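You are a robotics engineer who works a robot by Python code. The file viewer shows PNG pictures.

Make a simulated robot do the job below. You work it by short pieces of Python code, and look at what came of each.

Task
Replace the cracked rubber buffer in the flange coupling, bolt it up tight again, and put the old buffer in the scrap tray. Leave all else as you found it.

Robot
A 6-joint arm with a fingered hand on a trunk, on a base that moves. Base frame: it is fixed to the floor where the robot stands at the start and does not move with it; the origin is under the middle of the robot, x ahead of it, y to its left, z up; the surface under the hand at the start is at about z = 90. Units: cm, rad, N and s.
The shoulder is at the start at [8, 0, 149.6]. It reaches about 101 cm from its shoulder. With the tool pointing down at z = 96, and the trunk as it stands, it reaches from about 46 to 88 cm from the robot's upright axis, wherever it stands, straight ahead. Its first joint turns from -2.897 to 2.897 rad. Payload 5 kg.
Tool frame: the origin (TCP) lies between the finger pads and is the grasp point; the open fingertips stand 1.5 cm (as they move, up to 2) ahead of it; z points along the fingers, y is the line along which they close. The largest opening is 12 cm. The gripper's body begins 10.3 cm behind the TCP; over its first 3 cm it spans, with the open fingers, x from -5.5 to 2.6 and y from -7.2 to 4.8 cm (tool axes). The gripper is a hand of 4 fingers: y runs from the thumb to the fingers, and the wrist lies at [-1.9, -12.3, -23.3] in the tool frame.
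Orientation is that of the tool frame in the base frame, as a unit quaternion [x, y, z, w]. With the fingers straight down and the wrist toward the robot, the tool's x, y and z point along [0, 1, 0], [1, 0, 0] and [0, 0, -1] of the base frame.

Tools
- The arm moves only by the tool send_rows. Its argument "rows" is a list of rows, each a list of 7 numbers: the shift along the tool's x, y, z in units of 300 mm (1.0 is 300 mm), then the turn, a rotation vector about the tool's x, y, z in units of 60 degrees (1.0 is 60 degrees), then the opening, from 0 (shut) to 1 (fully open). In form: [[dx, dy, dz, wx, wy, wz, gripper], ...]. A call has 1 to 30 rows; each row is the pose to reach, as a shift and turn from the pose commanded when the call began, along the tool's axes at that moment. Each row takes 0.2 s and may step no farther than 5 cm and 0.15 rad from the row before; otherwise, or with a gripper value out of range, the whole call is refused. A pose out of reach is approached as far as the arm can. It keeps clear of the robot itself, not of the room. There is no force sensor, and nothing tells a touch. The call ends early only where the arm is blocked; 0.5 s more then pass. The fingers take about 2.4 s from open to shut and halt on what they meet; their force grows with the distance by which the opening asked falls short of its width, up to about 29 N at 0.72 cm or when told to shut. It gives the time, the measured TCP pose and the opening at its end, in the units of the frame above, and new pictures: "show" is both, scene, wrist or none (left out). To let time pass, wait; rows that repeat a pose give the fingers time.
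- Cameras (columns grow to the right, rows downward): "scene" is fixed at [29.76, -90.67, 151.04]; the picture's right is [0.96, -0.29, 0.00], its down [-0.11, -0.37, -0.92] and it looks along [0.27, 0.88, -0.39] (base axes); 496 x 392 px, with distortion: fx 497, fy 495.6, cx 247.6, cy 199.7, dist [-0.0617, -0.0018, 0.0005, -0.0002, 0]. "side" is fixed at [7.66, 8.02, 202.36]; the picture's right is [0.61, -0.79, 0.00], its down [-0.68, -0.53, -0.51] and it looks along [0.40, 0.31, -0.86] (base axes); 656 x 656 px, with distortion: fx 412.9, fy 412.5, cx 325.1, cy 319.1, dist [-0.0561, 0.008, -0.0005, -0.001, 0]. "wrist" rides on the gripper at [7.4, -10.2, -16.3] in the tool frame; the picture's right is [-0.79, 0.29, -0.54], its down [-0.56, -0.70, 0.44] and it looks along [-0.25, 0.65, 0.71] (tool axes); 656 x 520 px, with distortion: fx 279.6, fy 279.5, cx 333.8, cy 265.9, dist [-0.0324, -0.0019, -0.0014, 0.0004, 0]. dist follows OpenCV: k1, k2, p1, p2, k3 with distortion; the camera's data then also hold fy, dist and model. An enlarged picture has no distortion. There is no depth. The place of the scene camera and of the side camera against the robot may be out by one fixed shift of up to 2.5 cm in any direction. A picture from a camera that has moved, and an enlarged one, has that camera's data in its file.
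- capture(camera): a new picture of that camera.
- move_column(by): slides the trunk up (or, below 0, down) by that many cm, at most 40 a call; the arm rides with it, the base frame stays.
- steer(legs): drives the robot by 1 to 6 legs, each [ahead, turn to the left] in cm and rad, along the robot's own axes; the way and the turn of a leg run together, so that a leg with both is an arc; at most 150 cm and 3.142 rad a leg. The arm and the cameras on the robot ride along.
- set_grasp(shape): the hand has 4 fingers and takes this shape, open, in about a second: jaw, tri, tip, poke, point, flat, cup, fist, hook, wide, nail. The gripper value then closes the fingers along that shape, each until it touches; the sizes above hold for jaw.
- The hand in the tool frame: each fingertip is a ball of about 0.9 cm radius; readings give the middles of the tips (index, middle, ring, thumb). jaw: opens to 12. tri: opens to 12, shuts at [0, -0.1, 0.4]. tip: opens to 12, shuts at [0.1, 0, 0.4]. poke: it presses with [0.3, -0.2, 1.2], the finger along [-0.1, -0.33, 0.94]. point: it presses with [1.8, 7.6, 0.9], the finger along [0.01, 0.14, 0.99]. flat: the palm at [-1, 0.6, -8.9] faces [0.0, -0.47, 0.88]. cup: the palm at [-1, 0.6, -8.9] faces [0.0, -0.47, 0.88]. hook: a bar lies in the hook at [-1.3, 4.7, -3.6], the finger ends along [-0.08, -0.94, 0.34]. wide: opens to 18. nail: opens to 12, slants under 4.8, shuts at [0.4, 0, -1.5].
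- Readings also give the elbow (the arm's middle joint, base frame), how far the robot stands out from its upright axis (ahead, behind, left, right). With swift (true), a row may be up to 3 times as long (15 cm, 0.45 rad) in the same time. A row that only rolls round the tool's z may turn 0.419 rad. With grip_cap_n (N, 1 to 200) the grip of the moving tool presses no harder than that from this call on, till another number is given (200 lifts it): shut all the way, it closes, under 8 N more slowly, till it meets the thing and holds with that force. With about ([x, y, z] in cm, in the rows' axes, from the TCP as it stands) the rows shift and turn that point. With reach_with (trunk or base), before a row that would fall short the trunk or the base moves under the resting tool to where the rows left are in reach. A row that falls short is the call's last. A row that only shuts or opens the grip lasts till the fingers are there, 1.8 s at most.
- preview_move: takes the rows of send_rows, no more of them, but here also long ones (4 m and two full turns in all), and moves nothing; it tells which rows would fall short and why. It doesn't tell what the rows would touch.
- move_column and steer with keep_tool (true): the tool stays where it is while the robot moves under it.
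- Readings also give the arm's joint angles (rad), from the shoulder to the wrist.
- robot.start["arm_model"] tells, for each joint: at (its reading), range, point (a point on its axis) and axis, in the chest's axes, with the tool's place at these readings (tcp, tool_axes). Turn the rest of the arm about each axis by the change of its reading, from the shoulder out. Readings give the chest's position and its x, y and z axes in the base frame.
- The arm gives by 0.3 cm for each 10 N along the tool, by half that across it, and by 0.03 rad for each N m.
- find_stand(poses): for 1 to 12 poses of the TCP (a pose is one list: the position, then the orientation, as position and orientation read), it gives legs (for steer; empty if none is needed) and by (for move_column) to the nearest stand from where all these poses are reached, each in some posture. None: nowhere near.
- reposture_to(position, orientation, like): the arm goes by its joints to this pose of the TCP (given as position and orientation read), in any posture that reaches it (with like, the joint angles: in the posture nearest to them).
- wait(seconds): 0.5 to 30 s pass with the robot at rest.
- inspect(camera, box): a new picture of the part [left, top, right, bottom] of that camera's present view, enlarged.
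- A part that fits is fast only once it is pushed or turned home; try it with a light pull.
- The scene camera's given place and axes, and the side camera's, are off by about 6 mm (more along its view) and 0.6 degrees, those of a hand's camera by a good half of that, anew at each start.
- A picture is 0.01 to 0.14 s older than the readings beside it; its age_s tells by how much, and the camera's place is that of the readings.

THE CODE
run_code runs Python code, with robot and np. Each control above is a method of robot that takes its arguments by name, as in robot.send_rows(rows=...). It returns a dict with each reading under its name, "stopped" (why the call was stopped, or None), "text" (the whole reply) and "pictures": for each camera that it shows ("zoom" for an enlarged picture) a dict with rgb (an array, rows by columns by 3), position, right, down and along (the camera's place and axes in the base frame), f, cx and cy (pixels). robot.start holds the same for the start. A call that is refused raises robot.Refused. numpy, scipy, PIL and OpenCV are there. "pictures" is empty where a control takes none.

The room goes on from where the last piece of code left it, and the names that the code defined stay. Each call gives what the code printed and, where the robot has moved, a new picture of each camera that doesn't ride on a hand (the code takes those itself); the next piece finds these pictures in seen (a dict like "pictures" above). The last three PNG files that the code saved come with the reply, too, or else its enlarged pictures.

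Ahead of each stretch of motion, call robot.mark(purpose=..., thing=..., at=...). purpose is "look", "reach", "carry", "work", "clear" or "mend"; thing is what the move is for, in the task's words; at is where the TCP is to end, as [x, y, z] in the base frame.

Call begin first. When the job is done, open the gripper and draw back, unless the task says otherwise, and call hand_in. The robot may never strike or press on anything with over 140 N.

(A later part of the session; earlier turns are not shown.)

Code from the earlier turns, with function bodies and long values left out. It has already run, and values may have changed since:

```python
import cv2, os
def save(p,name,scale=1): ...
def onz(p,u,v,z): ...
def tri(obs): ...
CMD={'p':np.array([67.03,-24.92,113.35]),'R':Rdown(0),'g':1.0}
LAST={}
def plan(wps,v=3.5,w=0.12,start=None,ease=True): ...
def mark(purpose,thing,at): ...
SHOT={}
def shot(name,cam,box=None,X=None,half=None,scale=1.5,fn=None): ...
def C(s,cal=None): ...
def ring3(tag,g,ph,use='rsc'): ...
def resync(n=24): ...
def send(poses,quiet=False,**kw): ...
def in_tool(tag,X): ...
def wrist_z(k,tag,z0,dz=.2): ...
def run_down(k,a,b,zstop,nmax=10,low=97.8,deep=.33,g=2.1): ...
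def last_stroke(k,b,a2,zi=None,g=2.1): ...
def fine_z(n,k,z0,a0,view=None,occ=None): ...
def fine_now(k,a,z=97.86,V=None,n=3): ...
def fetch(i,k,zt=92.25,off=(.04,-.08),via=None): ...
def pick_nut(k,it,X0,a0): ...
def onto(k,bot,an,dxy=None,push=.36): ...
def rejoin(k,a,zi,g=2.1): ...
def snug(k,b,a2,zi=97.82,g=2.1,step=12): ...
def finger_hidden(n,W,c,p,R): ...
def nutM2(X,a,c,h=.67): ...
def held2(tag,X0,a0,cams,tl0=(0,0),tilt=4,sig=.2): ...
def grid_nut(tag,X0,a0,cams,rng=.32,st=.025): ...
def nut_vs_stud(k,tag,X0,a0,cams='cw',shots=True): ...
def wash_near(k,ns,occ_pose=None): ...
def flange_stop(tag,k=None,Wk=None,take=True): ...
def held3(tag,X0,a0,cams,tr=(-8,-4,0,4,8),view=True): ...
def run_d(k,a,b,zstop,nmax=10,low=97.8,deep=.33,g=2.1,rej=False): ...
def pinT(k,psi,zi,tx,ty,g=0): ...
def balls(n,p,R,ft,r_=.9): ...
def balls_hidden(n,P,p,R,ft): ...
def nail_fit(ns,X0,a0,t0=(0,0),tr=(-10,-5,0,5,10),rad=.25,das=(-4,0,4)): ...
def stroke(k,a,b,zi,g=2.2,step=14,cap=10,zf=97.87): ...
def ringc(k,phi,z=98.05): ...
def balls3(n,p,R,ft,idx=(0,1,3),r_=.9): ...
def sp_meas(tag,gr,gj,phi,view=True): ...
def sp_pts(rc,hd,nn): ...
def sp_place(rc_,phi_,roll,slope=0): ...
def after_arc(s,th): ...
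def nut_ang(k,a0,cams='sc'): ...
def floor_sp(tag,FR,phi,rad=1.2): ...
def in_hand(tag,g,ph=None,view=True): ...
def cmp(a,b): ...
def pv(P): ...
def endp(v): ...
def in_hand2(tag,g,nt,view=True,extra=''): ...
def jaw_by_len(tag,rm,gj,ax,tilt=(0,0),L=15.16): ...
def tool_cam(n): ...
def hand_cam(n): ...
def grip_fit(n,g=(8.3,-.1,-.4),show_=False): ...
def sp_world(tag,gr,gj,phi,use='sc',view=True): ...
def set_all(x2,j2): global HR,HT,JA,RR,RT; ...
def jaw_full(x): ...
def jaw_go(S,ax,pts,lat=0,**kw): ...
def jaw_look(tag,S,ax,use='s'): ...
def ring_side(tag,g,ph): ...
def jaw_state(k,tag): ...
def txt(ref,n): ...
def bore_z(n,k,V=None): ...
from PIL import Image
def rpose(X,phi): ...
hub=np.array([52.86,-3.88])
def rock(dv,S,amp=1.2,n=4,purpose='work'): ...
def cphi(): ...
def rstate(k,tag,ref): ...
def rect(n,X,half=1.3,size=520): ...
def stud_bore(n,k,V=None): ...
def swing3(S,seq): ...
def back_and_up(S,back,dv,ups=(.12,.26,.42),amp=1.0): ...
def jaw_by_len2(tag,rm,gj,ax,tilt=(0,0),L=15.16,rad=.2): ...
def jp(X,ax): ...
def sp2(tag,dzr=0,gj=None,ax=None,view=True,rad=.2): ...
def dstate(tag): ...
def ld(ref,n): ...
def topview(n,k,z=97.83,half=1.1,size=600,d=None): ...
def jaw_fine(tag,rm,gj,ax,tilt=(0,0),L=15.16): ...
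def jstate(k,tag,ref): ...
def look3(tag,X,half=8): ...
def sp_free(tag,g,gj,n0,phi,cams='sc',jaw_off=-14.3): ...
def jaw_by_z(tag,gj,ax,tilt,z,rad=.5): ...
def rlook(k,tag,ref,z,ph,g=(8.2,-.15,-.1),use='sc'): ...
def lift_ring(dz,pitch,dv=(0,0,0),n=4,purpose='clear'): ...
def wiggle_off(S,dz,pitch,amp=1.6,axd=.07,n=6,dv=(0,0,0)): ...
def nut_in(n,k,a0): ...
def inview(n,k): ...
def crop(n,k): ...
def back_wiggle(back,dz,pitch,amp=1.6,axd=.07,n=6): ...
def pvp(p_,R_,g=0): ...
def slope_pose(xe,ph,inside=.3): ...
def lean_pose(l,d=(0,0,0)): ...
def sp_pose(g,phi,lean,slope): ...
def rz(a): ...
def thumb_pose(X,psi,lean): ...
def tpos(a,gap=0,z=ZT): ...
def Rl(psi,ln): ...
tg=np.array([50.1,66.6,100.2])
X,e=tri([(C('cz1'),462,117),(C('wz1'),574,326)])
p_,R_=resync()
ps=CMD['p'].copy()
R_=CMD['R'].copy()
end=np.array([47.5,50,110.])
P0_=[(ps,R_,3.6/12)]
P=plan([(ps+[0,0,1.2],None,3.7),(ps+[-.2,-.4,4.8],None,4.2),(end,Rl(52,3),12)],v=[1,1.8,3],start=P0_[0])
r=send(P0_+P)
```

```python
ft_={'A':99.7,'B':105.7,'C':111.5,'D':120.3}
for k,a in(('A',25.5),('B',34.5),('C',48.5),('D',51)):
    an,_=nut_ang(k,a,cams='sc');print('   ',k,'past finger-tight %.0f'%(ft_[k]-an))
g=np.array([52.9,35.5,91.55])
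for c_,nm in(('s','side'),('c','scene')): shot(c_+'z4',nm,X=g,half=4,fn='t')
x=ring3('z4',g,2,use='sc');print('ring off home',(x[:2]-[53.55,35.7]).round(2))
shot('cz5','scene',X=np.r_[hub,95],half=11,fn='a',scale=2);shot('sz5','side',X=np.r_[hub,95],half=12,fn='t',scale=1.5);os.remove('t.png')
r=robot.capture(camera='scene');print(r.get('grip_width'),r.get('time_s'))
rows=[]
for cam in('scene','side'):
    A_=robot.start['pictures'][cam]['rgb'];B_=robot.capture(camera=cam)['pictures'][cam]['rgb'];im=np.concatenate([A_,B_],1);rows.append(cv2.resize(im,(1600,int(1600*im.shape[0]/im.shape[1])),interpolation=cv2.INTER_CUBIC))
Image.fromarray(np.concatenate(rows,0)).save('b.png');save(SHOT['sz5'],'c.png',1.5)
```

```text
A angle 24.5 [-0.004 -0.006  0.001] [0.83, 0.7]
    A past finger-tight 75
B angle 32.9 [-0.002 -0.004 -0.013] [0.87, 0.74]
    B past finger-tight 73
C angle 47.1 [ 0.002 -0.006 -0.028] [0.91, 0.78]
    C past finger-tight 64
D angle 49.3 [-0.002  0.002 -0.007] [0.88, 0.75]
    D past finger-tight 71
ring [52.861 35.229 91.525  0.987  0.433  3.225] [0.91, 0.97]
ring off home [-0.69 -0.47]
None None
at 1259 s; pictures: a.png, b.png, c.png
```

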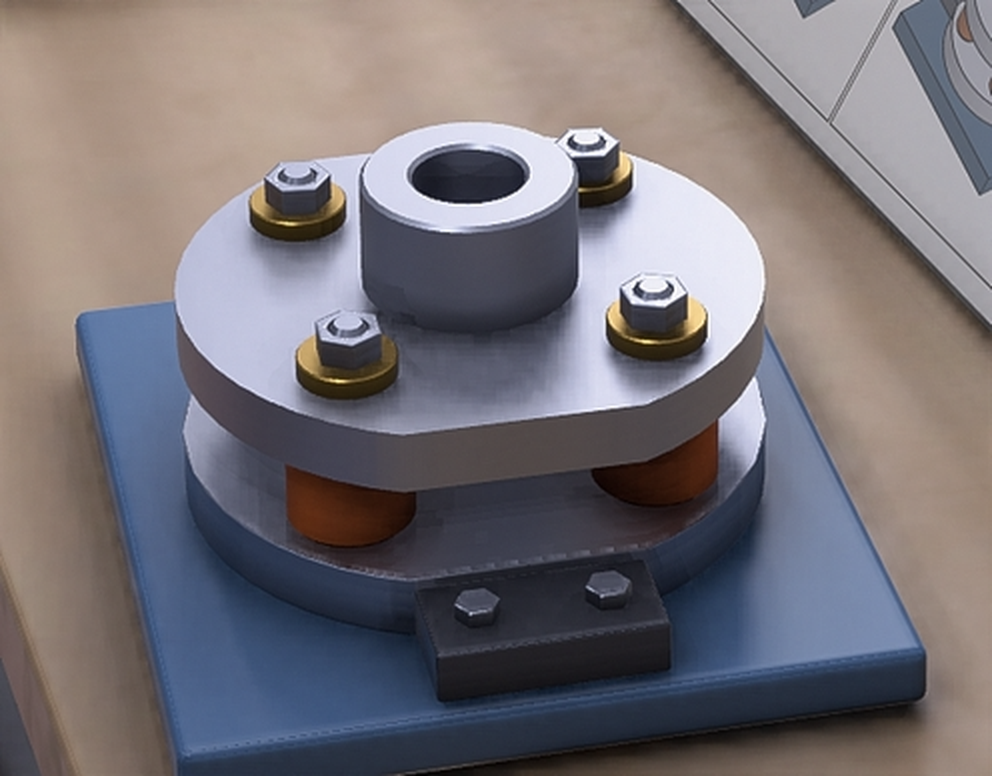

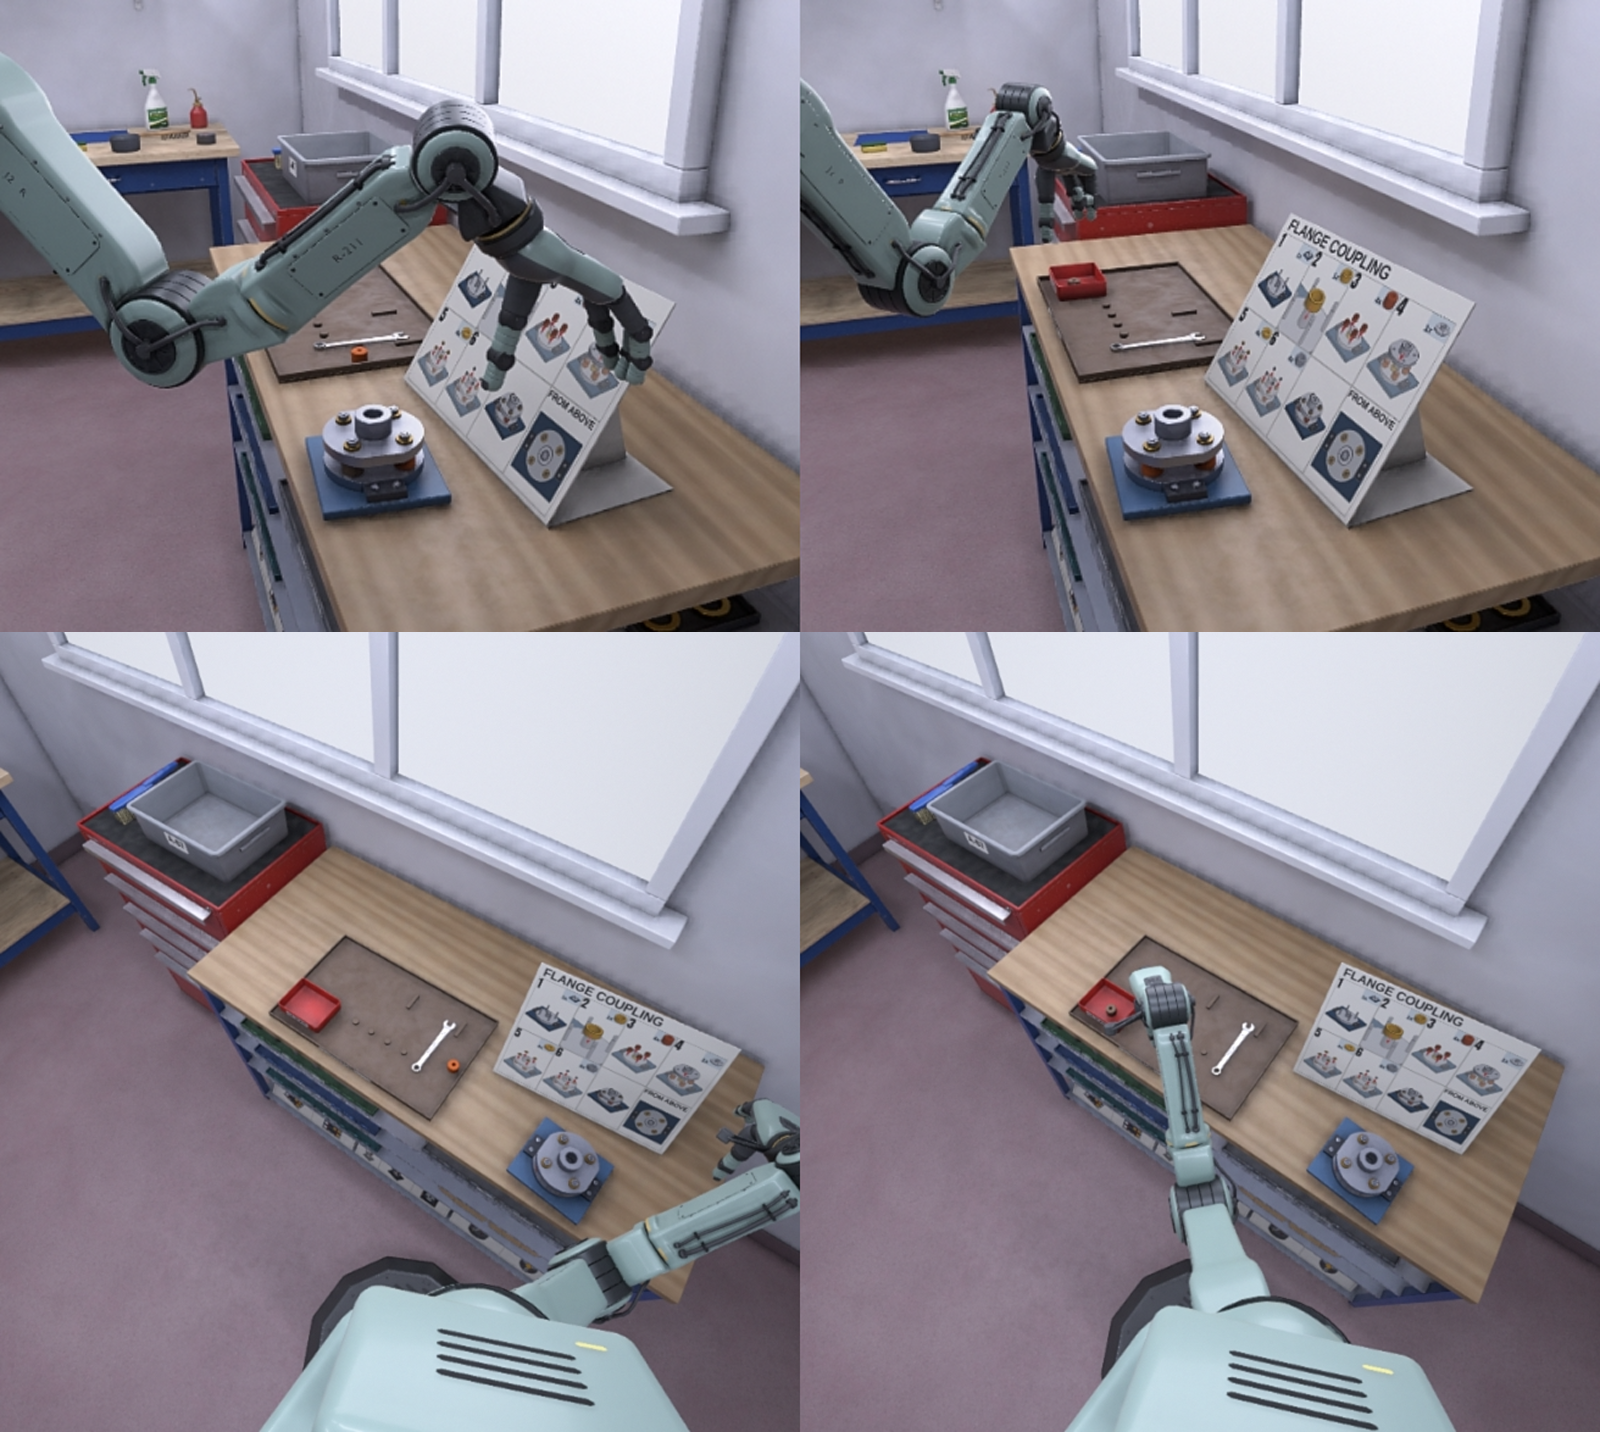

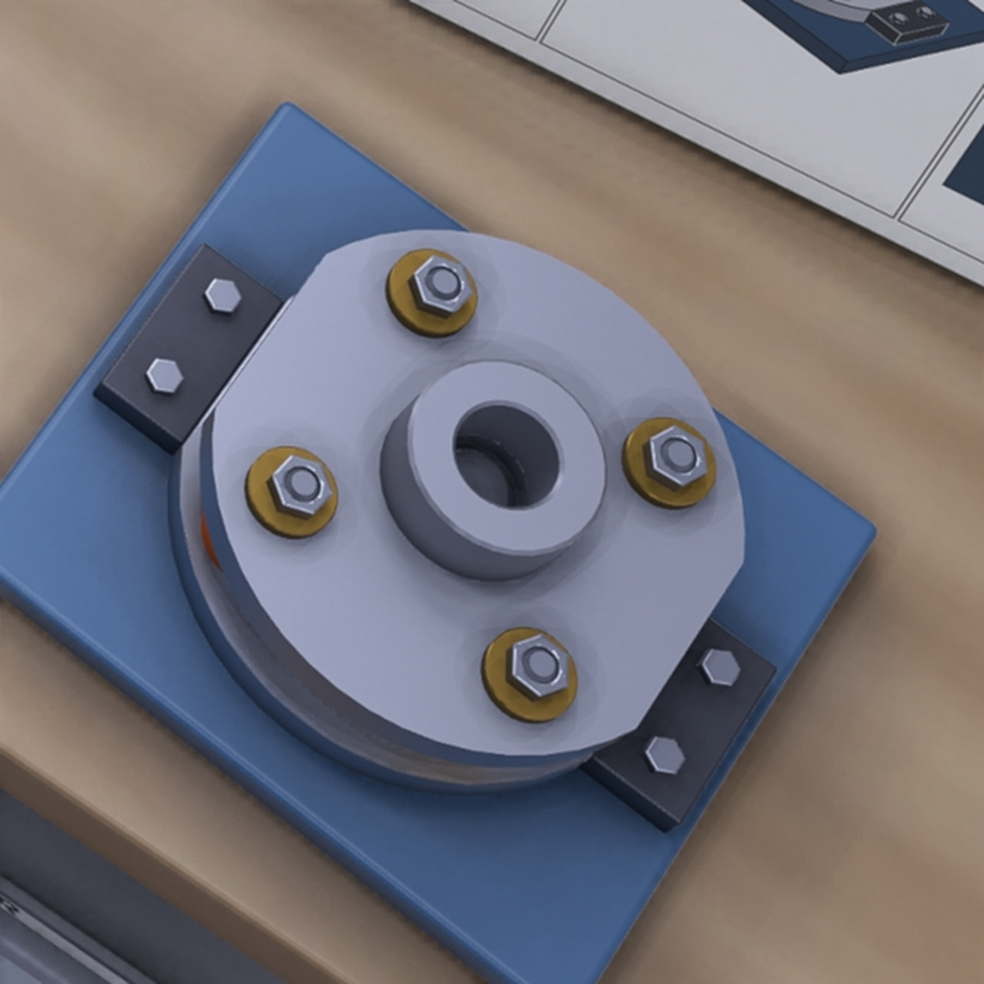

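```python
r=robot.wait(seconds=0.5);LAST['r']=r;print(r['grip_width'],r['position'],r['fingertips'])
```

```text
11.38 [47.46, 49.9, 109.98] [[1.1, 6.77, 0.36], [-1.08, 6.89, 0.49], [-3.3, -0.85, -6.6], [0.06, -6.97, 0.19]]
at 1259 s; pictures: scene, side
```

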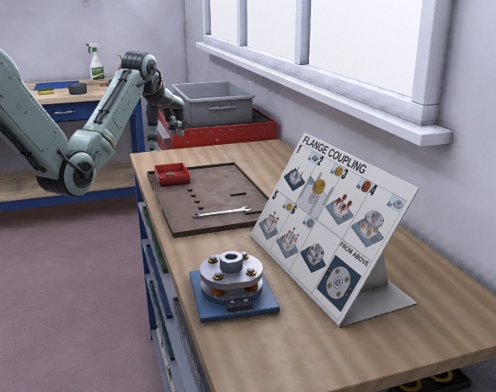

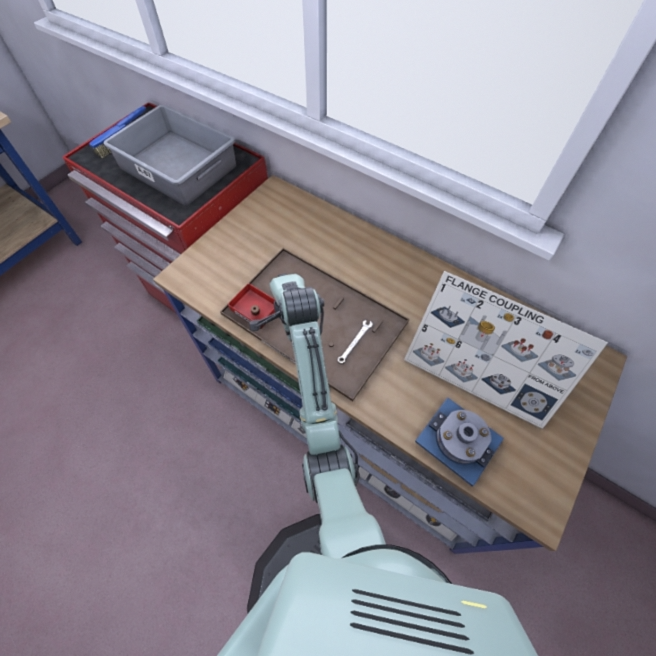

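Request:
hand_in()

```text
Handed in.
```

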